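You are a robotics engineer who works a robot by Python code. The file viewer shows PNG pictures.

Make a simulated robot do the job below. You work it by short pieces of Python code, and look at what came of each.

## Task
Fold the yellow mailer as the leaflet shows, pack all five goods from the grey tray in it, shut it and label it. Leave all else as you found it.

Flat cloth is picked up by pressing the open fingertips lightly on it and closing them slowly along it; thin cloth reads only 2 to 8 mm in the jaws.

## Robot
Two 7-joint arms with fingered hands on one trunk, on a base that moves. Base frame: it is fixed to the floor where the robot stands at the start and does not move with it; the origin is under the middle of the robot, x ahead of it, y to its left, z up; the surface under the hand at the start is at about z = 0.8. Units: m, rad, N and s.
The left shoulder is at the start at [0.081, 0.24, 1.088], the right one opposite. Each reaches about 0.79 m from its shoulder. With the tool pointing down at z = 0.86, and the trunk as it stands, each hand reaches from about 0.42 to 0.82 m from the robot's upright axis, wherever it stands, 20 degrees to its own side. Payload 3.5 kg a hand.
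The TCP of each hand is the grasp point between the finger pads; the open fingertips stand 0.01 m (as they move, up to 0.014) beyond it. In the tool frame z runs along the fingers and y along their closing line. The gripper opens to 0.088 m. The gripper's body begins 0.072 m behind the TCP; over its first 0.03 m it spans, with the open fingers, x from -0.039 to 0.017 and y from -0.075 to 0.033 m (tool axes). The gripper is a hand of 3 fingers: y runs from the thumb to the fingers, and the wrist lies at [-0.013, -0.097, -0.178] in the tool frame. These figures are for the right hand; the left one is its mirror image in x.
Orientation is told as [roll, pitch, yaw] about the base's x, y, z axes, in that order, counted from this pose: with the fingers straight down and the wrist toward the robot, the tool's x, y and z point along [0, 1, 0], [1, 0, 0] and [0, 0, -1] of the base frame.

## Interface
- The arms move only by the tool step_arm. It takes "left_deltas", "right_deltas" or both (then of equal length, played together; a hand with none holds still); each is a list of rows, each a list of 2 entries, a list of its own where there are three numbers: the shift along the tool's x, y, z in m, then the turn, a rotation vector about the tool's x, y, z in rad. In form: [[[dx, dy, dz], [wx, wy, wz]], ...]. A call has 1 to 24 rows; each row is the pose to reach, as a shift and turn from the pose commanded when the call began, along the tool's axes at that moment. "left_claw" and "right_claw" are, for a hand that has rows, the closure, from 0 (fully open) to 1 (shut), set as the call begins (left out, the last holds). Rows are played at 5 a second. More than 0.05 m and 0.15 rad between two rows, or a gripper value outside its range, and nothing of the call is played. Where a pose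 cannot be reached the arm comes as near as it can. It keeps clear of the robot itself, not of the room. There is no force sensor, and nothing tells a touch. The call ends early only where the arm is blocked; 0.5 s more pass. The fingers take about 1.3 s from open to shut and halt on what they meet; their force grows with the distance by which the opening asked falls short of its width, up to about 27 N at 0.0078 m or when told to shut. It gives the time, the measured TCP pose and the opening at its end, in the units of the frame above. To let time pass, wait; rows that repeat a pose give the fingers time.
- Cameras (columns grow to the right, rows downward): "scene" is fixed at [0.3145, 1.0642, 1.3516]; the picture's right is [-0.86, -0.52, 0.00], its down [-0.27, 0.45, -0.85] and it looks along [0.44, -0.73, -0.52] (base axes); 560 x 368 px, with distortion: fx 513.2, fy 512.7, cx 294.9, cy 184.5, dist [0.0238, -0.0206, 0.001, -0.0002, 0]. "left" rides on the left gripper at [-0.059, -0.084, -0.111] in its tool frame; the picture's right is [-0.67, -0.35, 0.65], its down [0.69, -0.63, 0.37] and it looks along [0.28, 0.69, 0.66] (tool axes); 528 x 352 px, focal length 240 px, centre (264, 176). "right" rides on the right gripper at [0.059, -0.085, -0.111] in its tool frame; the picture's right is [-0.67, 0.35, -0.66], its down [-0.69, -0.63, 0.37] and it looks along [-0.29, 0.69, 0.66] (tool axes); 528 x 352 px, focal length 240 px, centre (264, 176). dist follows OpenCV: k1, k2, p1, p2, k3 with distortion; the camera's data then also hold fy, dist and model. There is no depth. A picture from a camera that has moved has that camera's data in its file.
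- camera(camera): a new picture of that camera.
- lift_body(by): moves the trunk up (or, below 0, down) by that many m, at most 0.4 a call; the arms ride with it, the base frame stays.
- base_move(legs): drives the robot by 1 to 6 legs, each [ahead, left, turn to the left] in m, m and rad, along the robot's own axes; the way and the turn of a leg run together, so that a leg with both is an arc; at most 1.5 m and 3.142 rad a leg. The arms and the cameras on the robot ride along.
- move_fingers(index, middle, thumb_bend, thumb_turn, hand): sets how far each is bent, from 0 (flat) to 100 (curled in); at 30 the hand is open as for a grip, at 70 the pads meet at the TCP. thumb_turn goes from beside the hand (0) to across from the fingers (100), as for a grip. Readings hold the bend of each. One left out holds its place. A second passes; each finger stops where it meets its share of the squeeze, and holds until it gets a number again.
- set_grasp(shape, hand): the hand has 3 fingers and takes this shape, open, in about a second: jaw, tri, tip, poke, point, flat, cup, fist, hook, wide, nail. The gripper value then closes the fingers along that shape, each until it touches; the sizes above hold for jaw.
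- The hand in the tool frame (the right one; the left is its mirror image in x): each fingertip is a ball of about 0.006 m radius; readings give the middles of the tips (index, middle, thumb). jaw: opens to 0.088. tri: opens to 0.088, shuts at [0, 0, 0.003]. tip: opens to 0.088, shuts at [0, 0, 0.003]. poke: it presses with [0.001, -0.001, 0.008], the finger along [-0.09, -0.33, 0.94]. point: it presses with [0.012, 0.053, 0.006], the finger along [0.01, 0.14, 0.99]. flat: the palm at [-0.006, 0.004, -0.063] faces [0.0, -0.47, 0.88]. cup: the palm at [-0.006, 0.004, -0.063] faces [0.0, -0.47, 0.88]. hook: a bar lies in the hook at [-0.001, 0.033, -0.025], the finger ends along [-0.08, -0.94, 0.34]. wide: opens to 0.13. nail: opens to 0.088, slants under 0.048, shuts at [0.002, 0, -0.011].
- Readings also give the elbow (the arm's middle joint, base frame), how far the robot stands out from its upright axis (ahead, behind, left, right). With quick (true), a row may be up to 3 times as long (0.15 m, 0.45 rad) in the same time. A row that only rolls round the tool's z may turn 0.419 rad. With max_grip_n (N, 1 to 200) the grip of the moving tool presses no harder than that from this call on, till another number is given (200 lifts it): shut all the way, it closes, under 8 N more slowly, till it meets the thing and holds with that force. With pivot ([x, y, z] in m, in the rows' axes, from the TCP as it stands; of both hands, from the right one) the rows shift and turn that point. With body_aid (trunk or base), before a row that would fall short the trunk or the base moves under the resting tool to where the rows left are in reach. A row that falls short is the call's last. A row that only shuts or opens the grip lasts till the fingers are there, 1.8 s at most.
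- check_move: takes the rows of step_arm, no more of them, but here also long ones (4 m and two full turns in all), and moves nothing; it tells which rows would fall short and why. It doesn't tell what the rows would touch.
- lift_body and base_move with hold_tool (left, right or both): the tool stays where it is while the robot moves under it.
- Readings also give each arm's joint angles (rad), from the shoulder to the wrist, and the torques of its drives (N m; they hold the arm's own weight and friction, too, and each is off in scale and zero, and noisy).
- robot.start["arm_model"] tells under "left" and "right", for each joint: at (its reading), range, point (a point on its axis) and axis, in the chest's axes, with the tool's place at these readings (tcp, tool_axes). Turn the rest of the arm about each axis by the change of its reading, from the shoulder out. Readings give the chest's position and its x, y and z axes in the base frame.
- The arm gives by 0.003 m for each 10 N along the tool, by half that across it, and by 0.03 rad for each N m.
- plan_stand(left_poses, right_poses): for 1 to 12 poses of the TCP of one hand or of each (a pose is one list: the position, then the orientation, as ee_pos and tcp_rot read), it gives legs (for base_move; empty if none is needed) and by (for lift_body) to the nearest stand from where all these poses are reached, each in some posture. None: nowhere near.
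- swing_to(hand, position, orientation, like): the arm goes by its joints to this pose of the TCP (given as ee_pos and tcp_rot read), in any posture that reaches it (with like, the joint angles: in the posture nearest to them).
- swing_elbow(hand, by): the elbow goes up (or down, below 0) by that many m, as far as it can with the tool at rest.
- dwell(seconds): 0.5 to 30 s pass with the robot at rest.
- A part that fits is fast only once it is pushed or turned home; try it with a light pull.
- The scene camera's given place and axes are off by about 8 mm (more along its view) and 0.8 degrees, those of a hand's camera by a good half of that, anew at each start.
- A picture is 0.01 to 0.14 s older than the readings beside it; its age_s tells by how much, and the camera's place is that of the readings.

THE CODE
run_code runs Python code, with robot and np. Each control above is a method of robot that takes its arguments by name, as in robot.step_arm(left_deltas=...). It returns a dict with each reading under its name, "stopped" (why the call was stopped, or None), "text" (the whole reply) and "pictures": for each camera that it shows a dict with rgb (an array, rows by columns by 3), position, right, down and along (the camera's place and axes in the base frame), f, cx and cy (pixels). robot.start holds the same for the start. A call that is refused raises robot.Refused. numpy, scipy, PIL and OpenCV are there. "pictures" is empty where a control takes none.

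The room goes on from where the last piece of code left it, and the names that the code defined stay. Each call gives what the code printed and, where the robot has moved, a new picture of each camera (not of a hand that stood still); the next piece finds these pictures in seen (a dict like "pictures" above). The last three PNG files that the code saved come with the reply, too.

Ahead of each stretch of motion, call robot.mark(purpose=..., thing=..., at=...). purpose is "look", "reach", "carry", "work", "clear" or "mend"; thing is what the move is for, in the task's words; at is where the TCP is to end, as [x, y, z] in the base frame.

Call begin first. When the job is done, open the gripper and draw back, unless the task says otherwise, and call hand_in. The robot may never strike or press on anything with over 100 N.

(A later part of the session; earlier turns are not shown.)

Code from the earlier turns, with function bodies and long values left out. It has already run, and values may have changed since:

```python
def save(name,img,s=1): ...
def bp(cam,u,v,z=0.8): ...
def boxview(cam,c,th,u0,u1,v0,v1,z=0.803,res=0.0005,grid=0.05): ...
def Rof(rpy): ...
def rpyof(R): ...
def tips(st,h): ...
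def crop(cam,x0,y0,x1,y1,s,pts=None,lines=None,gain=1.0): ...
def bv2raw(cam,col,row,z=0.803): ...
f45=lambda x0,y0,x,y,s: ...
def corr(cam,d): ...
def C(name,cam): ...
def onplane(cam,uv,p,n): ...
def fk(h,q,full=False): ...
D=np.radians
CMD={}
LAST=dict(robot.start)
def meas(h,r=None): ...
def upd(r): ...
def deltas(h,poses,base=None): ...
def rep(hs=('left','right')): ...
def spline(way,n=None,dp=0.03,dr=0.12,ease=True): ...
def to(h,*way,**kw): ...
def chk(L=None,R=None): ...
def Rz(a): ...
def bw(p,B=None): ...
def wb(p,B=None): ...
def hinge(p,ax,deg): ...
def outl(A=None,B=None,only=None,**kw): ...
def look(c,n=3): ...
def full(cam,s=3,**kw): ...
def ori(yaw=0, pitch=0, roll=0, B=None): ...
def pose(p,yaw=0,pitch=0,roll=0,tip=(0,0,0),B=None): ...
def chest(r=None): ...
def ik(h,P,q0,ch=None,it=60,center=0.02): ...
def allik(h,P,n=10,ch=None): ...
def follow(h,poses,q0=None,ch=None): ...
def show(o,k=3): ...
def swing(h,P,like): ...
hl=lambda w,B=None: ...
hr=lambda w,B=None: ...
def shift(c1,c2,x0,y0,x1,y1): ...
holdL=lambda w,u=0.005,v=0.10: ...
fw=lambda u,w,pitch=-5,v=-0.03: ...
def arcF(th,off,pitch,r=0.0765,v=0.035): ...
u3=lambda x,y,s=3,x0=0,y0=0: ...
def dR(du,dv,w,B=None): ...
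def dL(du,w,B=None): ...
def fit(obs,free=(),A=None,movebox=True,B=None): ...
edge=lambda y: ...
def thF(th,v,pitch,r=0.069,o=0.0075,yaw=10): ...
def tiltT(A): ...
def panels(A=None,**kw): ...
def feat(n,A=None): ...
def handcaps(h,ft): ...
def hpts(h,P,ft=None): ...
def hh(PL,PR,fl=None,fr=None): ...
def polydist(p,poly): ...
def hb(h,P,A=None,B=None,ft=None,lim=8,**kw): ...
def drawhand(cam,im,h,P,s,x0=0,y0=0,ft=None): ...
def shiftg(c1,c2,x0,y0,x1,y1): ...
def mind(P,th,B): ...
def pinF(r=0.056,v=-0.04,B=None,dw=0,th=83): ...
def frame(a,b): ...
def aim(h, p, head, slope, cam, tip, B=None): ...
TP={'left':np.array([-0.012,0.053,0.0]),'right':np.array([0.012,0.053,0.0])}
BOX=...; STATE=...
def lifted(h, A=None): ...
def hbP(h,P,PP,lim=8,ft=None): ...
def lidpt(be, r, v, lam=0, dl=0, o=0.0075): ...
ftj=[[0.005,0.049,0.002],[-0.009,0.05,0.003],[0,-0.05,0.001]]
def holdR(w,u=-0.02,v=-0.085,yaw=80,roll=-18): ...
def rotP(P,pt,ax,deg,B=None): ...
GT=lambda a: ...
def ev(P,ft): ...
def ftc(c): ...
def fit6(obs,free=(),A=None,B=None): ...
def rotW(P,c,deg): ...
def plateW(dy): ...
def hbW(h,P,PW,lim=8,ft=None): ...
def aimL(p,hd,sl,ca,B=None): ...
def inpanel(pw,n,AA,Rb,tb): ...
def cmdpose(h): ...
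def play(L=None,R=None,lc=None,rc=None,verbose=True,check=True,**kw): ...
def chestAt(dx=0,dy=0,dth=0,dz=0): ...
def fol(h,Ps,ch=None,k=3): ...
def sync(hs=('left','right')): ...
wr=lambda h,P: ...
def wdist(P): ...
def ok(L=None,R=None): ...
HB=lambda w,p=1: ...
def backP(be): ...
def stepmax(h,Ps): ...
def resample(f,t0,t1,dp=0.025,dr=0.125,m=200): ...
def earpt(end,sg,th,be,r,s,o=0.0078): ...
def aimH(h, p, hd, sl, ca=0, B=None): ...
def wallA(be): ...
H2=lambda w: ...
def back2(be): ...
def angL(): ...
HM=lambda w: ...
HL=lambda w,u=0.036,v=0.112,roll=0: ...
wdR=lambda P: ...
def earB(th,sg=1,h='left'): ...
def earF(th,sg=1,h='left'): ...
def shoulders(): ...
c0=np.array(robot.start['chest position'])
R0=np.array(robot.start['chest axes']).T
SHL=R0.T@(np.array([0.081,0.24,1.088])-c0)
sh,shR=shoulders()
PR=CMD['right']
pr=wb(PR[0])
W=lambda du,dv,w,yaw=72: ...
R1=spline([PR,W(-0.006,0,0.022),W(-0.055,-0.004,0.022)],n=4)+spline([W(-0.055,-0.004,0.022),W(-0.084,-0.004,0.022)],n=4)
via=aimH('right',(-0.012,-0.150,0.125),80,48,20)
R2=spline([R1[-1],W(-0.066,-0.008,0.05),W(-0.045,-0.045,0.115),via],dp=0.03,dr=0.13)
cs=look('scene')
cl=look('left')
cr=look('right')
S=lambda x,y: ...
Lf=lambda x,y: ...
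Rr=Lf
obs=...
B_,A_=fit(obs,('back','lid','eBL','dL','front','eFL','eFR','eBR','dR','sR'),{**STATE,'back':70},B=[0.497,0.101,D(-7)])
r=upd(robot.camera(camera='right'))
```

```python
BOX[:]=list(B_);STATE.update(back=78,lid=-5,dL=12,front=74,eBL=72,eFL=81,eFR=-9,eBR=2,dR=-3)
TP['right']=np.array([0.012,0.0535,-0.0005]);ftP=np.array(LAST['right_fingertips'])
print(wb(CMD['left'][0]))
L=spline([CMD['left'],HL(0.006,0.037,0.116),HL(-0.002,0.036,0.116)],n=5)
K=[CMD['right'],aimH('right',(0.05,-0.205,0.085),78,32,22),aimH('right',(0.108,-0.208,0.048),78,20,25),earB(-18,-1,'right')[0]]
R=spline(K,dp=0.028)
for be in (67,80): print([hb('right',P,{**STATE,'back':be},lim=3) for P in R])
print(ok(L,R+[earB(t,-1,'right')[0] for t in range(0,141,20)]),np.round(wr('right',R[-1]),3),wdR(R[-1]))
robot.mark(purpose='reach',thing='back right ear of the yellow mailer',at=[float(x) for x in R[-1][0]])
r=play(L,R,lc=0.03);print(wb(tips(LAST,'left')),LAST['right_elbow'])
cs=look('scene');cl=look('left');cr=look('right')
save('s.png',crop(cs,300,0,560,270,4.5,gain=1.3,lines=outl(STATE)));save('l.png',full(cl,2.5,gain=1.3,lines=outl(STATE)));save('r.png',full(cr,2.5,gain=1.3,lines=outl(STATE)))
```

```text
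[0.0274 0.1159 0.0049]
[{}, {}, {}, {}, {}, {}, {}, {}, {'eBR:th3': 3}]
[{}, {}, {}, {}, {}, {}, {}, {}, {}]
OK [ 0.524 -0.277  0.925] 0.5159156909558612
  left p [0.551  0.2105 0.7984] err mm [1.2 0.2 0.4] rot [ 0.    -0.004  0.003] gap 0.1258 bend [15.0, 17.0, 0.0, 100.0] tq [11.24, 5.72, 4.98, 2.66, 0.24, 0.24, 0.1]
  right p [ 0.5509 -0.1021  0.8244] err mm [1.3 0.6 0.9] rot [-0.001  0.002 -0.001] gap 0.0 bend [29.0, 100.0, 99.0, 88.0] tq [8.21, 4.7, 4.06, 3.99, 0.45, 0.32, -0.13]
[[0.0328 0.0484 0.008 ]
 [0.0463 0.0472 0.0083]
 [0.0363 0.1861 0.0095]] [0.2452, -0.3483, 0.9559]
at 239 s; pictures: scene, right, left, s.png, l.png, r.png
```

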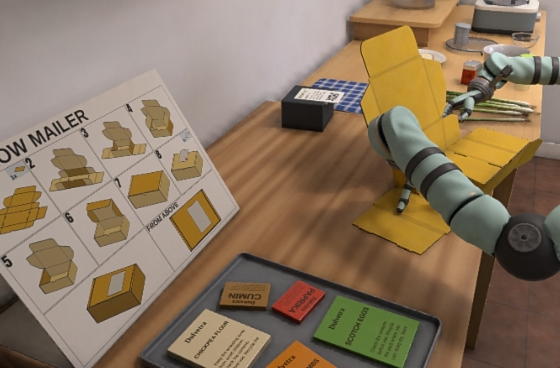

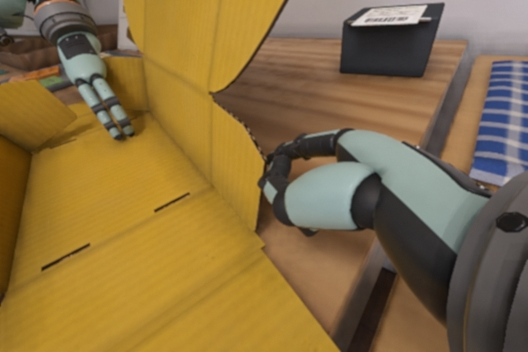

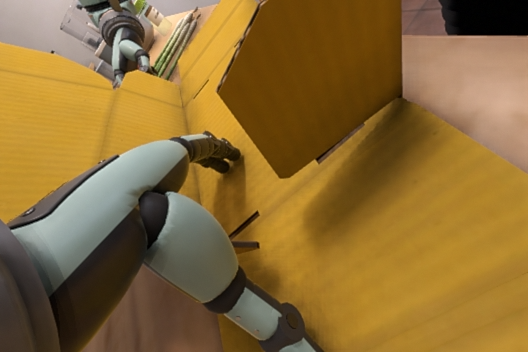

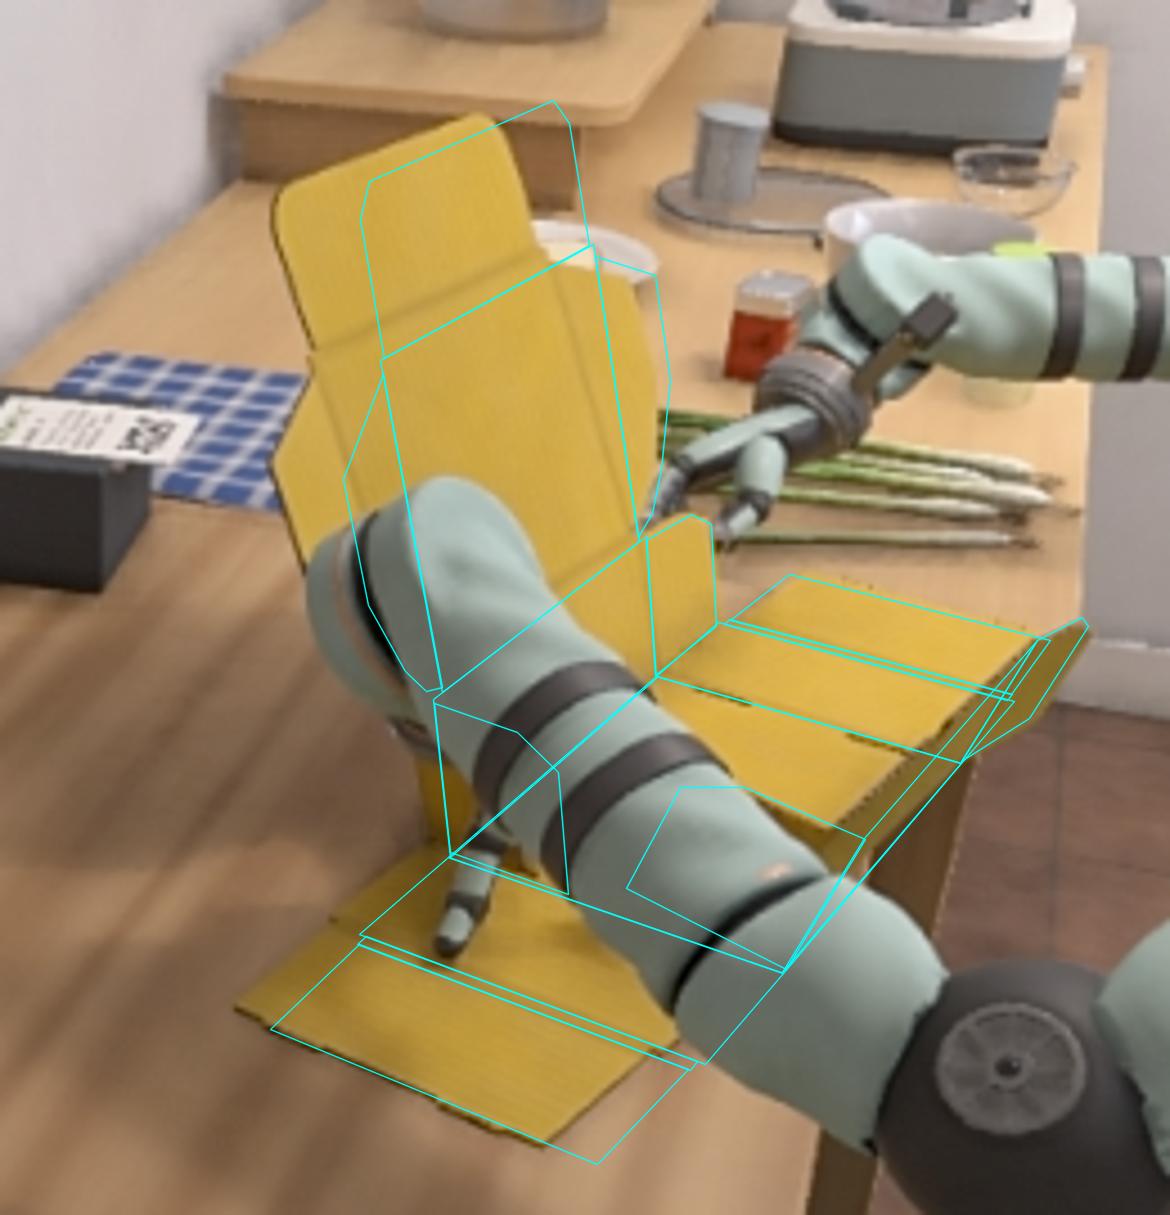

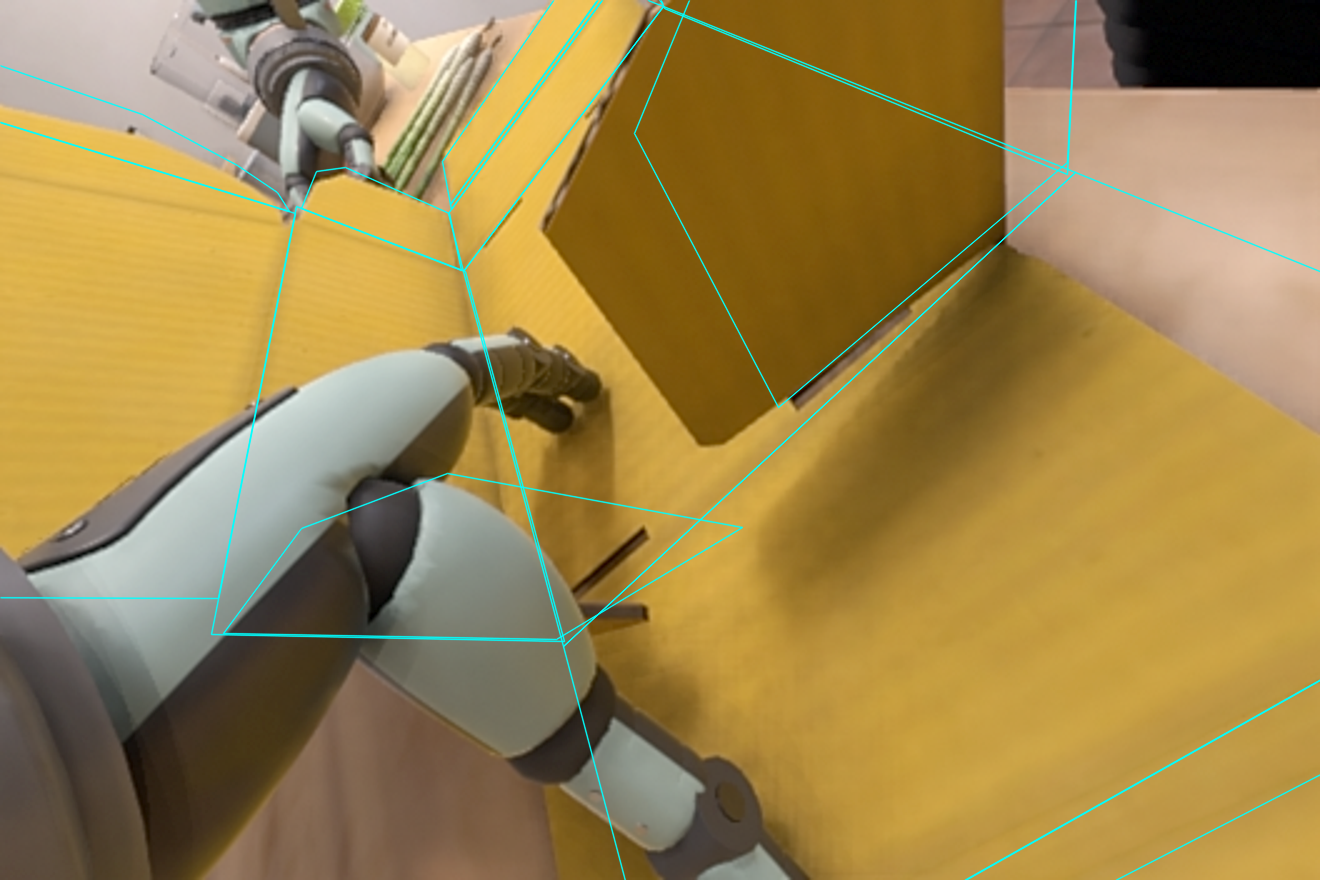

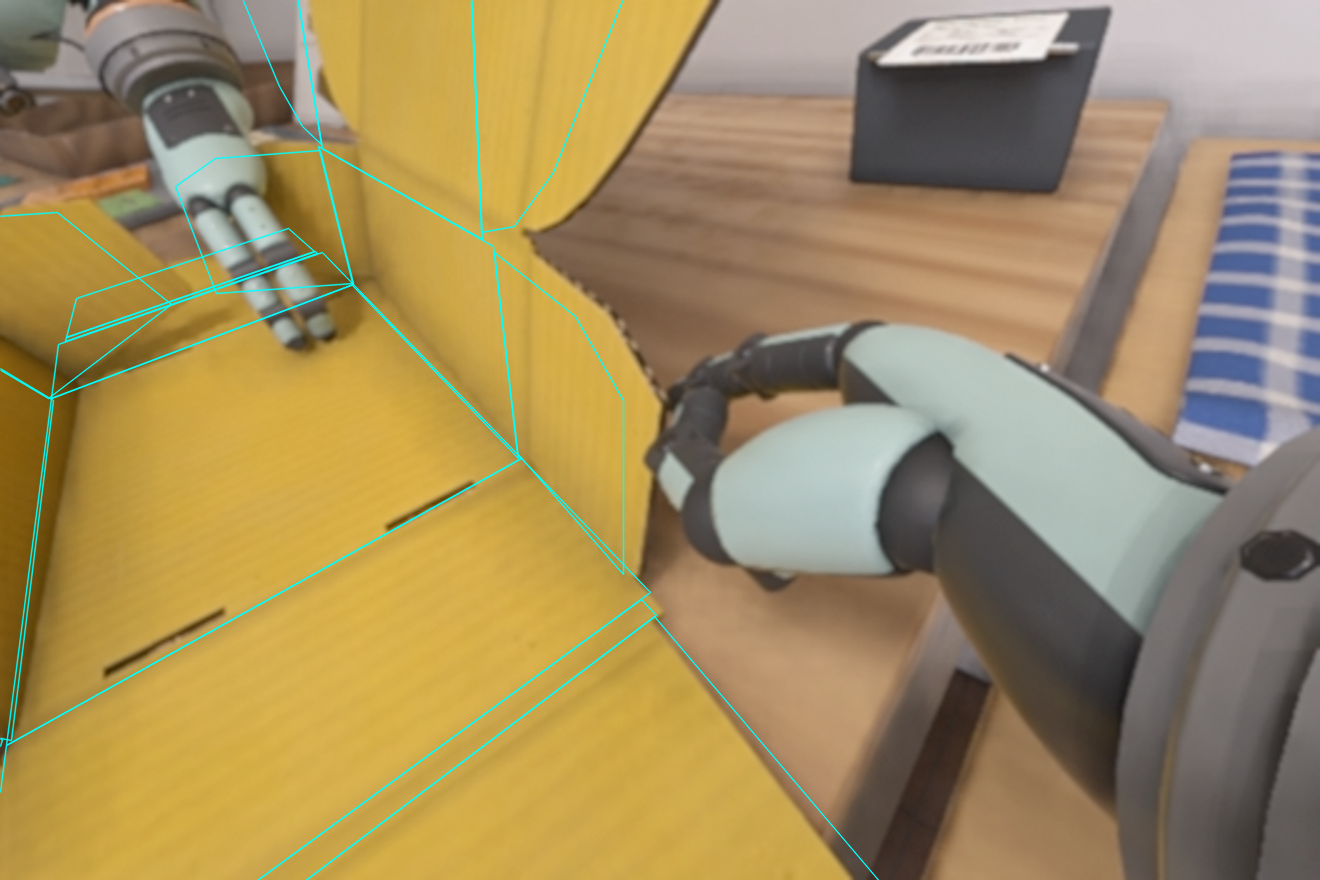

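```python
obs=[(cs,'B1R',S(752,703)),(cs,'F1R',S(846,735)),(cs,'F2R',S(912,752)),(cs,('iL',1),S(235,1006)),(cs,('iL',2),S(545,1146)),(cs,('iR',1),S(797,572)),(cs,('lid',3),S(313,352)),(cs,('lid',2),S(543,252)),(cs,('dL',4),S(271,467)),(cs,('dR',4),S(625,278)),(cs,('eFR',2),S(1091,628)),(cs,('front',3),S(824,830)),
(cl,'B1L',Lf(646,533)),(cl,'F1L',Lf(792,404)),(cl,'B2R',Lf(485,245)),(cl,'B1R',Lf(522,199)),(cl,('eFL',2),Lf(545,229)),(cl,('eBL',1),Lf(648,612)),
(cr,'F1R',Rr(224,611)),(cr,'F2R',Rr(105,674)),(cr,'B1R',Rr(387,528)),(cr,'B2R',Rr(473,483)),(cr,('sR',1),Rr(662,612)),(cr,('lid',1),Rr(522,229)),(cr,('eBR',2),Rr(665,400)),(cr,('eBR',3),Rr(617,317)),(cr,('eBR',1),Rr(641,575)),(cr,('eBL',4),Rr(352,147))]
B_,A_=fit(obs,('back','lid','eBL','dL','front','eFL','eFR','eBR','dR'),{**STATE,'back':70},B=[0.505,0.101,D(-10)])
P=meas('left');E=bw(panels(A_)['eBL'],B_);print('ear in left tool frame',np.round((E-P[0])@P[1],4));print(np.round(panels(A_)['eBL'],4),wb(P[0],B_))
print(hb('right',meas('right'),A_,B_,lim=10),wb(tips(LAST,'right'),B_))
save('r.png',crop(cr,20,0,200,160,6,gain=1.3,lines=outl(A_,B_,only=['eBL'])))
```

```text
box [0.5077 0.0972] -10.4 {'back': np.float64(72.4), 'lid': np.float64(-6.9), 'eBL': np.float64(65.2), 'dL': np.float64(12.3), 'front': np.float64(74.8), 'eFL': np.float64(84.5), 'eFR': np.float64(-10.0), 'eBR': np.float64(-0.5), 'dR': np.float64(-1.7)} res [-0.9  0.4 -0.6 -0.1 -1.3  0.5 -1.2 -0.6 -1.9 -0.7  1.4  0.5 -0.6  0.8  0.6 -1.1 -0.2 -0.9 -0.  -0.1 -0.4  0.6 -0.5 -0.1  1.2 -0.3  2.5 -0.3 -0.2 -0.3  0.1
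 -1.   0.1 -0.1  4.6 -0.4  2.1 -0.6  2.7 -1.6  0.5 -0.2  0.7  0.  -1.9 -1.2  0.6  3.9  0.5  1.9  1.8  0.9 -0.2  3.5  5.2 -0.9]
ear in left tool frame [[ 0.055   0.0127 -0.005 ]
 [-0.0052 -0.0209 -0.0249]
 [ 0.0122 -0.02   -0.0791]
 [ 0.0347 -0.0095 -0.0854]
 [ 0.0773  0.0139 -0.0745]]
[[0.0777 0.1098 0.0036]
 [0.0156 0.1398 0.0233]
 [0.0329 0.1398 0.0776]
 [0.0558 0.1306 0.0839]
 [0.0997 0.1098 0.0732]] [ 0.0221  0.1193 -0.0016]
{'eBR:th2': 0, 'eBR:th3': -1} [[ 0.1176 -0.152   0.0336]
 [ 0.0987 -0.2275  0.0477]
 [ 0.1053 -0.1806  0.0492]]
at 239 s; pictures: r.png
```

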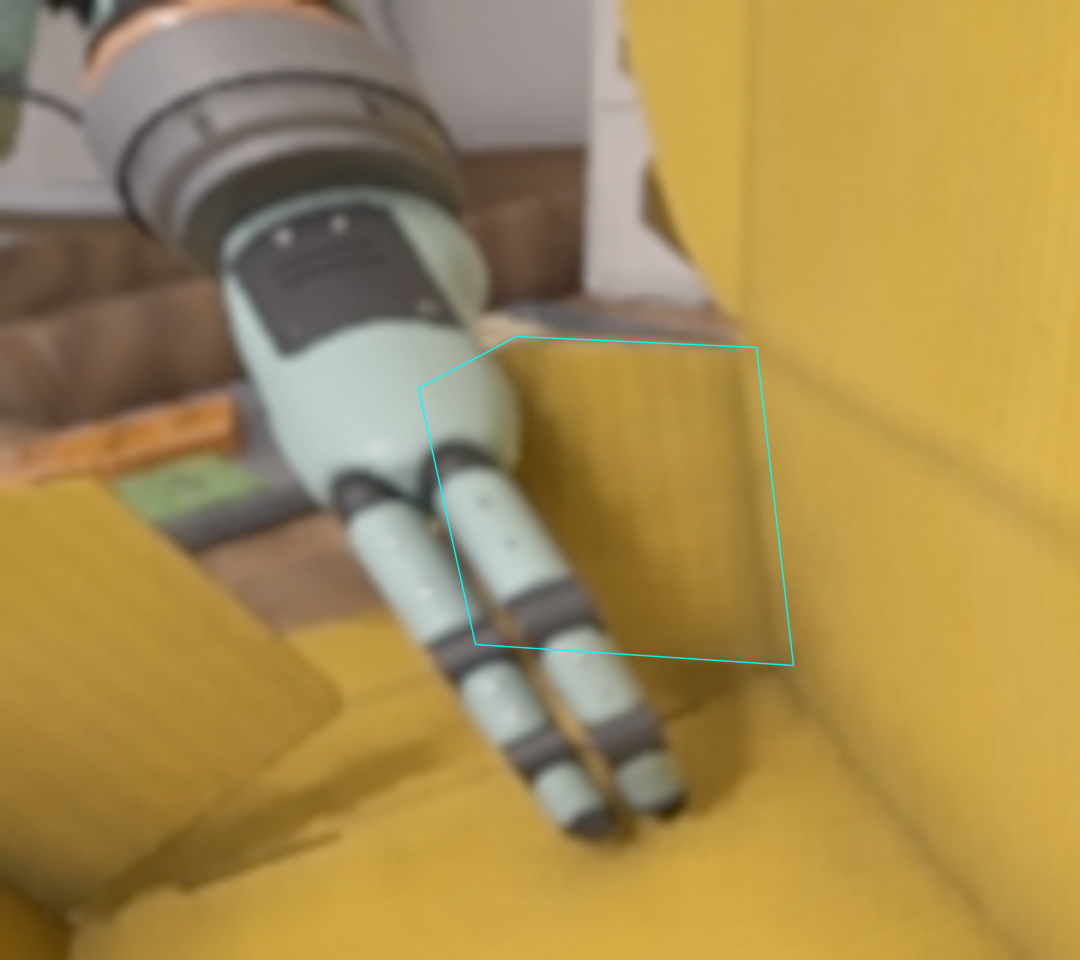

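```python
BOX[:]=list(B_);STATE.update(back=73,lid=-7,dL=12,front=75,eBL=65,eFL=83,eFR=-10,eBR=0,dR=-2)
PL=CMD['left'];L=spline([PL,(PL[0]+[0,0,-0.0055],PL[1])],n=2)
eb=lambda t:earB(t,-1,'right')[0]
ths=resample(eb,5,140,dp=0.015)
R=spline([CMD['right'],aimH('right',(0.112,-0.166,0.035),77,20,25),eb(5)],n=3)+[eb(t) for t in ths]
print([hb('right',P,STATE,lim=3) for P in R[:3]],ok(L,R),len(R),min(hh(L[-1],P)[0] for P in R))
robot.mark(purpose='work',thing='back right ear of the yellow mailer',at=[float(x) for x in R[-1][0]])
r=play(L,R);print(wb(tips(LAST,'left')))
cs=look('scene');cl=look('left');cr=look('right')
A={**STATE,'eBR':138}
save('s.png',crop(cs,300,0,560,270,4.5,gain=1.3,lines=outl(A)));save('l.png',full(cl,2.5,gain=1.3,lines=outl(A)));save('r.png',full(cr,2.5,gain=1.3,lines=outl(A)))
```

```text
[{}, {}, {'eBR:ix3': 0}] OK 14 112
  left p [0.5518 0.21   0.7978] err mm [ 2.  -0.3  5.3] rot [-0.013 -0.007  0.006] gap 0.126 bend [15.0, 16.0, 0.0, 100.0] tq [7.72, 4.8, 2.24, 1.21, -0.68, -0.41, 0.06]
  right p [0.4918 0.0076 0.8556] err mm [ 0.6  0.9 -0.8] rot [ 0.004 -0.005  0.005] gap 0.0803 bend [29.0, 100.0, 99.0, 88.0] tq [6.95, 3.84, 5.03, 3.25, 0.02, 0.44, -0.1]
[[0.0218 0.0505 0.0087]
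 [0.0359 0.0505 0.0086]
 [0.0181 0.1892 0.008 ]]
at 243 s; pictures: scene, right, s.png, l.png, r.png
```

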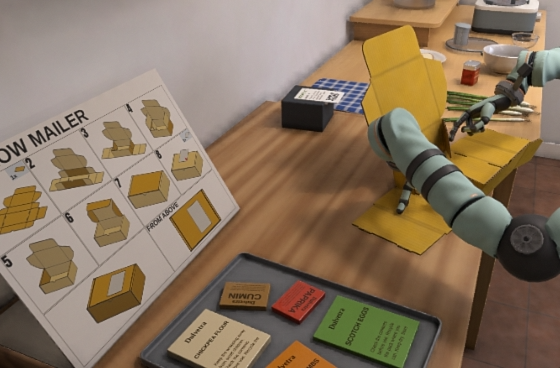

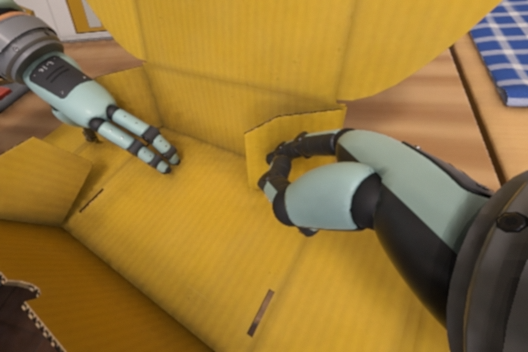

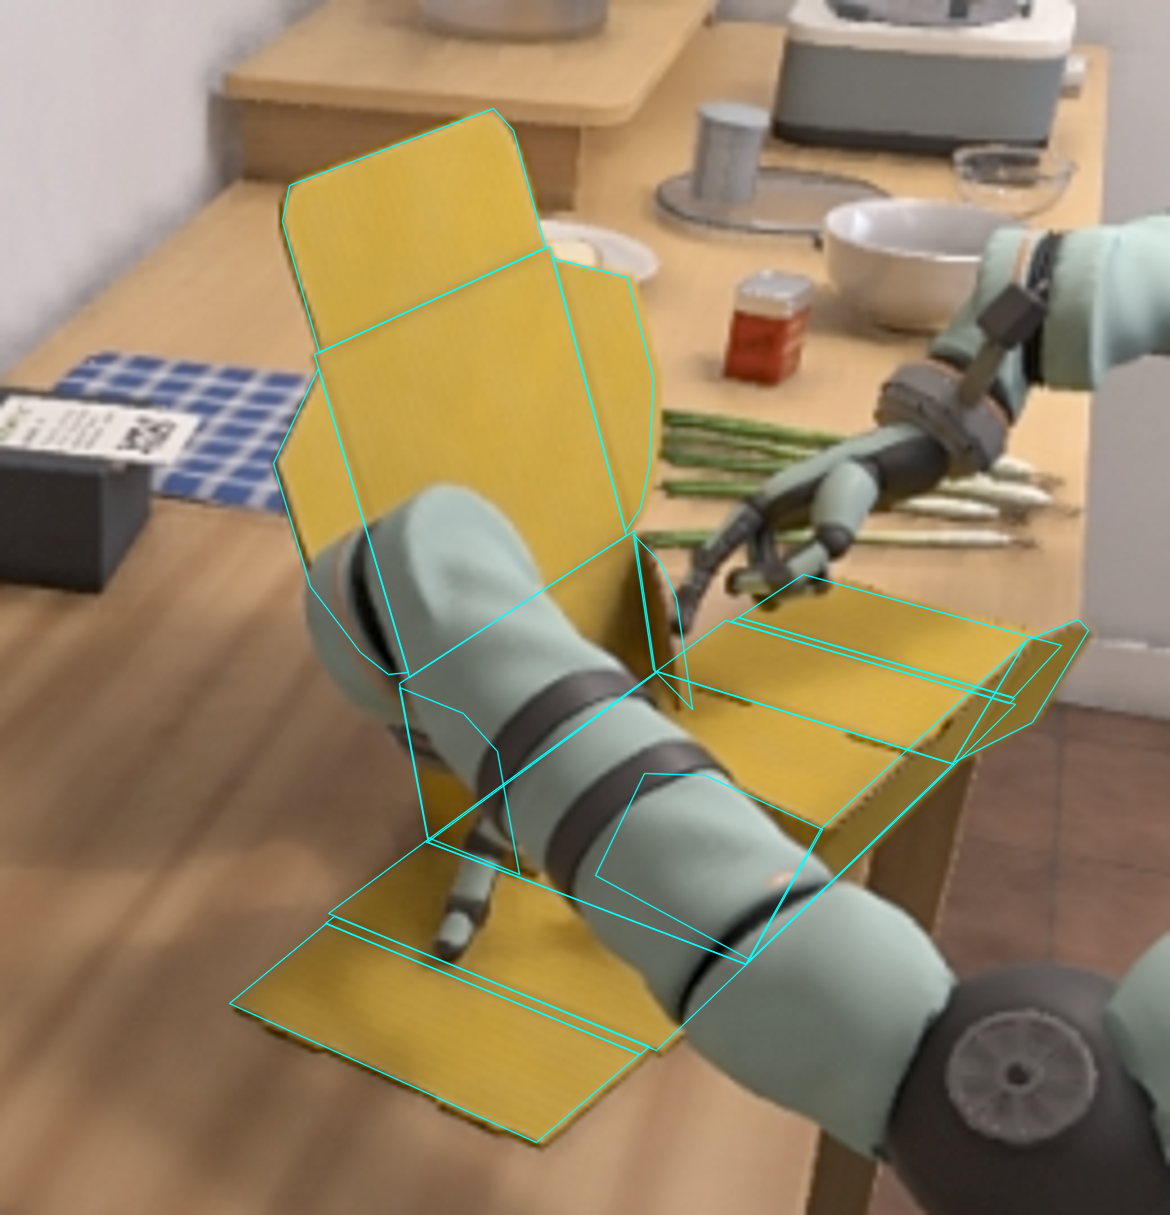

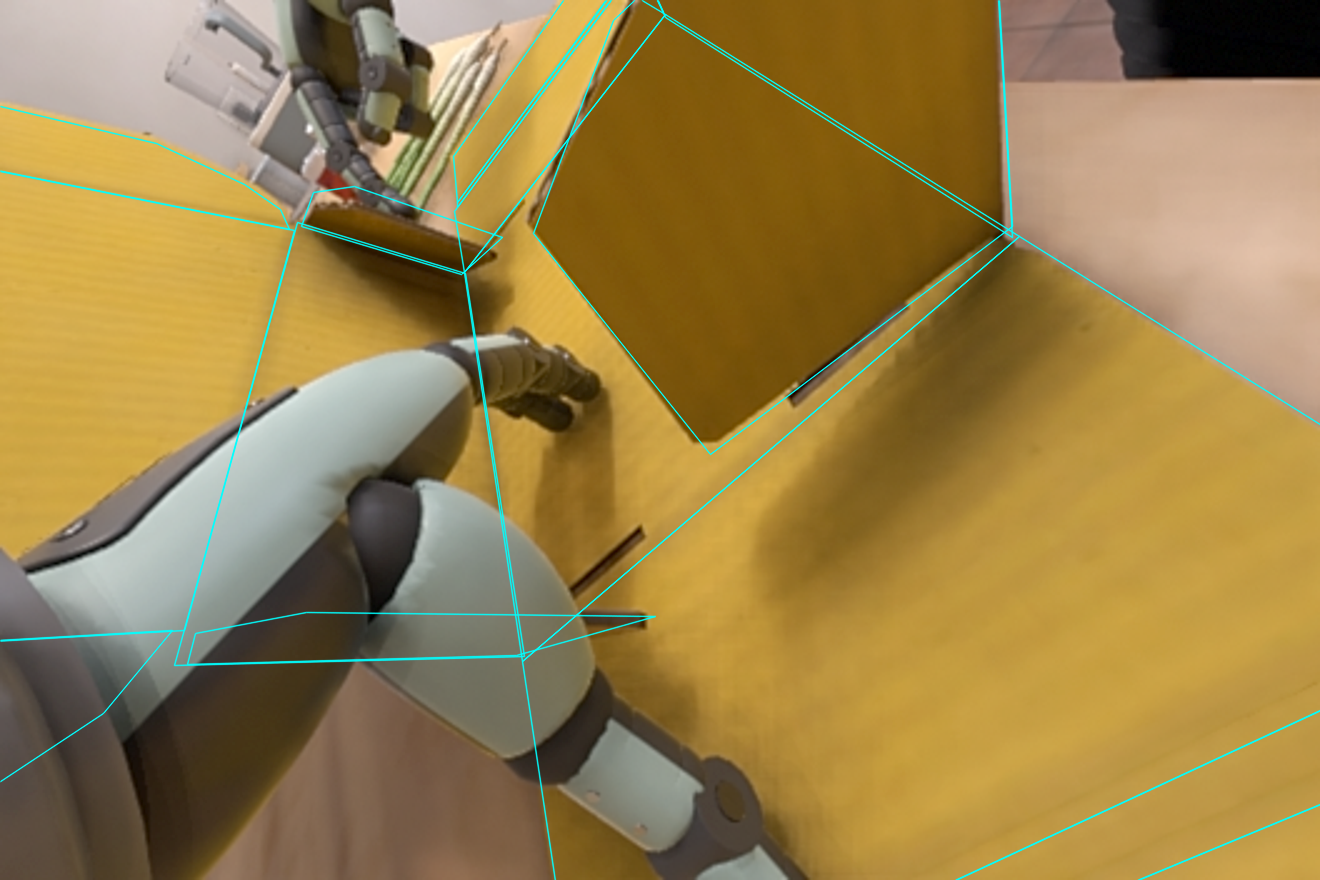

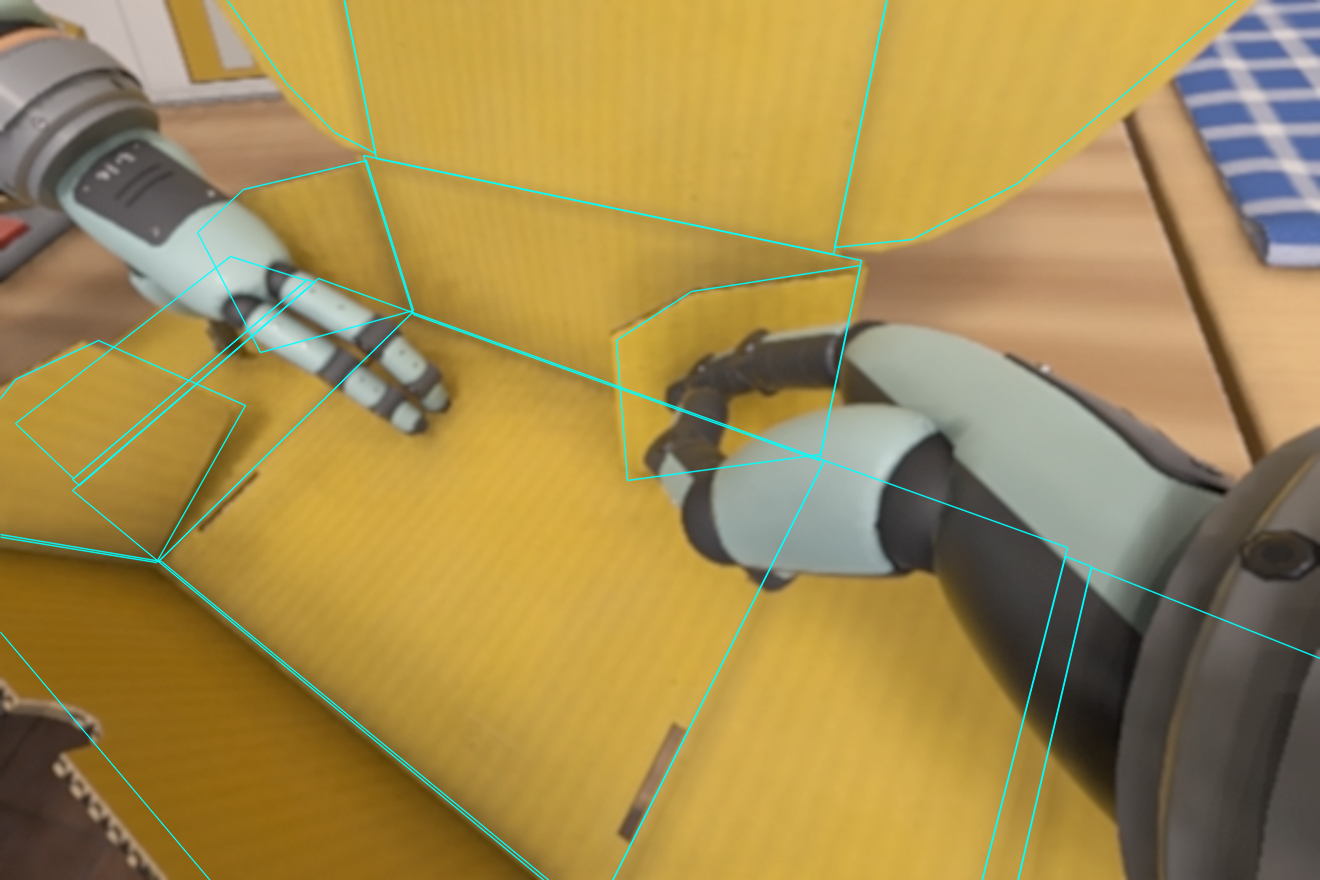

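```python
def earF(th,sg=1,h='left'):
    be=STATE['front']+3*np.cos(D(th))*np.clip(th/60,0,1)
    o=np.interp(th,[0,35],[0.011,0.0078])
    return aimH(h,earpt('F',sg,th,be,0.036,0.055,o),-sg*np.interp(th,[0,60,145],[76,78,90]),np.interp(th,[0,145],[25,42]),15),{'front':be,'eF'+'RL'[sg>0]:max(th,-8)}
ef_=lambda t:earF(t,-1,'right')[0];aR=lambda p,hd,sl,ca=15:aimH('right',p,hd,sl,ca)
ths=resample(ef_,-20,130,dp=0.015)
K=[CMD['right'],eb(105),aR((0.028,-0.145,0.060),68,26),aR((-0.03,-0.178,0.085),74,25),aR((-0.094,-0.183,0.092),76,25),aR((-0.123,-0.174,0.072),76,25),aR((-0.122,-0.166,0.038),76,25),ef_(-20)]
R1=spline(K,dp=0.028);R2=[ef_(t) for t in ths]
print([(hb('right',P,{**STATE,'eBR':80},lim=4),round(wdR(P),3)) for P in R1[3:]]);print(stepmax('right',R1+R2),ok(None,R1+R2),len(R1),len(R2))
robot.mark(purpose='reach',thing='front right ear of the yellow mailer',at=[float(x) for x in R1[-1][0]])
r=play(None,R1)
robot.mark(purpose='work',thing='front right ear of the yellow mailer',at=[float(x) for x in R2[-1][0]])
r=play(None,R2)
cs=look('scene');cl=look('left');cr=look('right')
A={**STATE,'eBR':78,'eFR':130}
save('s.png',crop(cs,300,0,560,270,4.5,gain=1.3,lines=outl(A)));save('l.png',full(cl,2.5,gain=1.3,lines=outl(A)));save('r.png',full(cr,2.5,gain=1.3,lines=outl(A)))
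```

```text
[({}, 0.374), ({}, 0.362), ({}, 0.345), ({}, 0.326), ({}, 0.303), ({}, 0.282), ({}, 0.263), ({}, 0.262), ({'eFR:ix2': 2}, 0.273), ({'eFR:ix1': -6, 'eFR:ix2': -6}, 0.285)]
(np.float64(0.027664496654381414), 0.055015895010354456) OK 13 10
  right p [ 0.3153 -0.0591  0.8283] err mm [-0.5 -0.5 -1.4] rot [0.002 0.003 0.001] gap 0.0 bend [29.0, 100.0, 99.0, 88.0] tq [2.53, 5.77, 3.56, 4.13, 0.19, 0.33, -0.11]
  right p [ 0.4079 -0.0038  0.8609] err mm [ 1.5  0.2 -0.3] rot [-0.004 -0.006 -0.006] gap 0.0 bend [28.0, 100.0, 99.0, 88.0] tq [6.87, 3.26, 4.24, 2.91, 0.28, 0.3, -0.13]
at 248 s; pictures: scene, right, s.png, l.png, r.png
```

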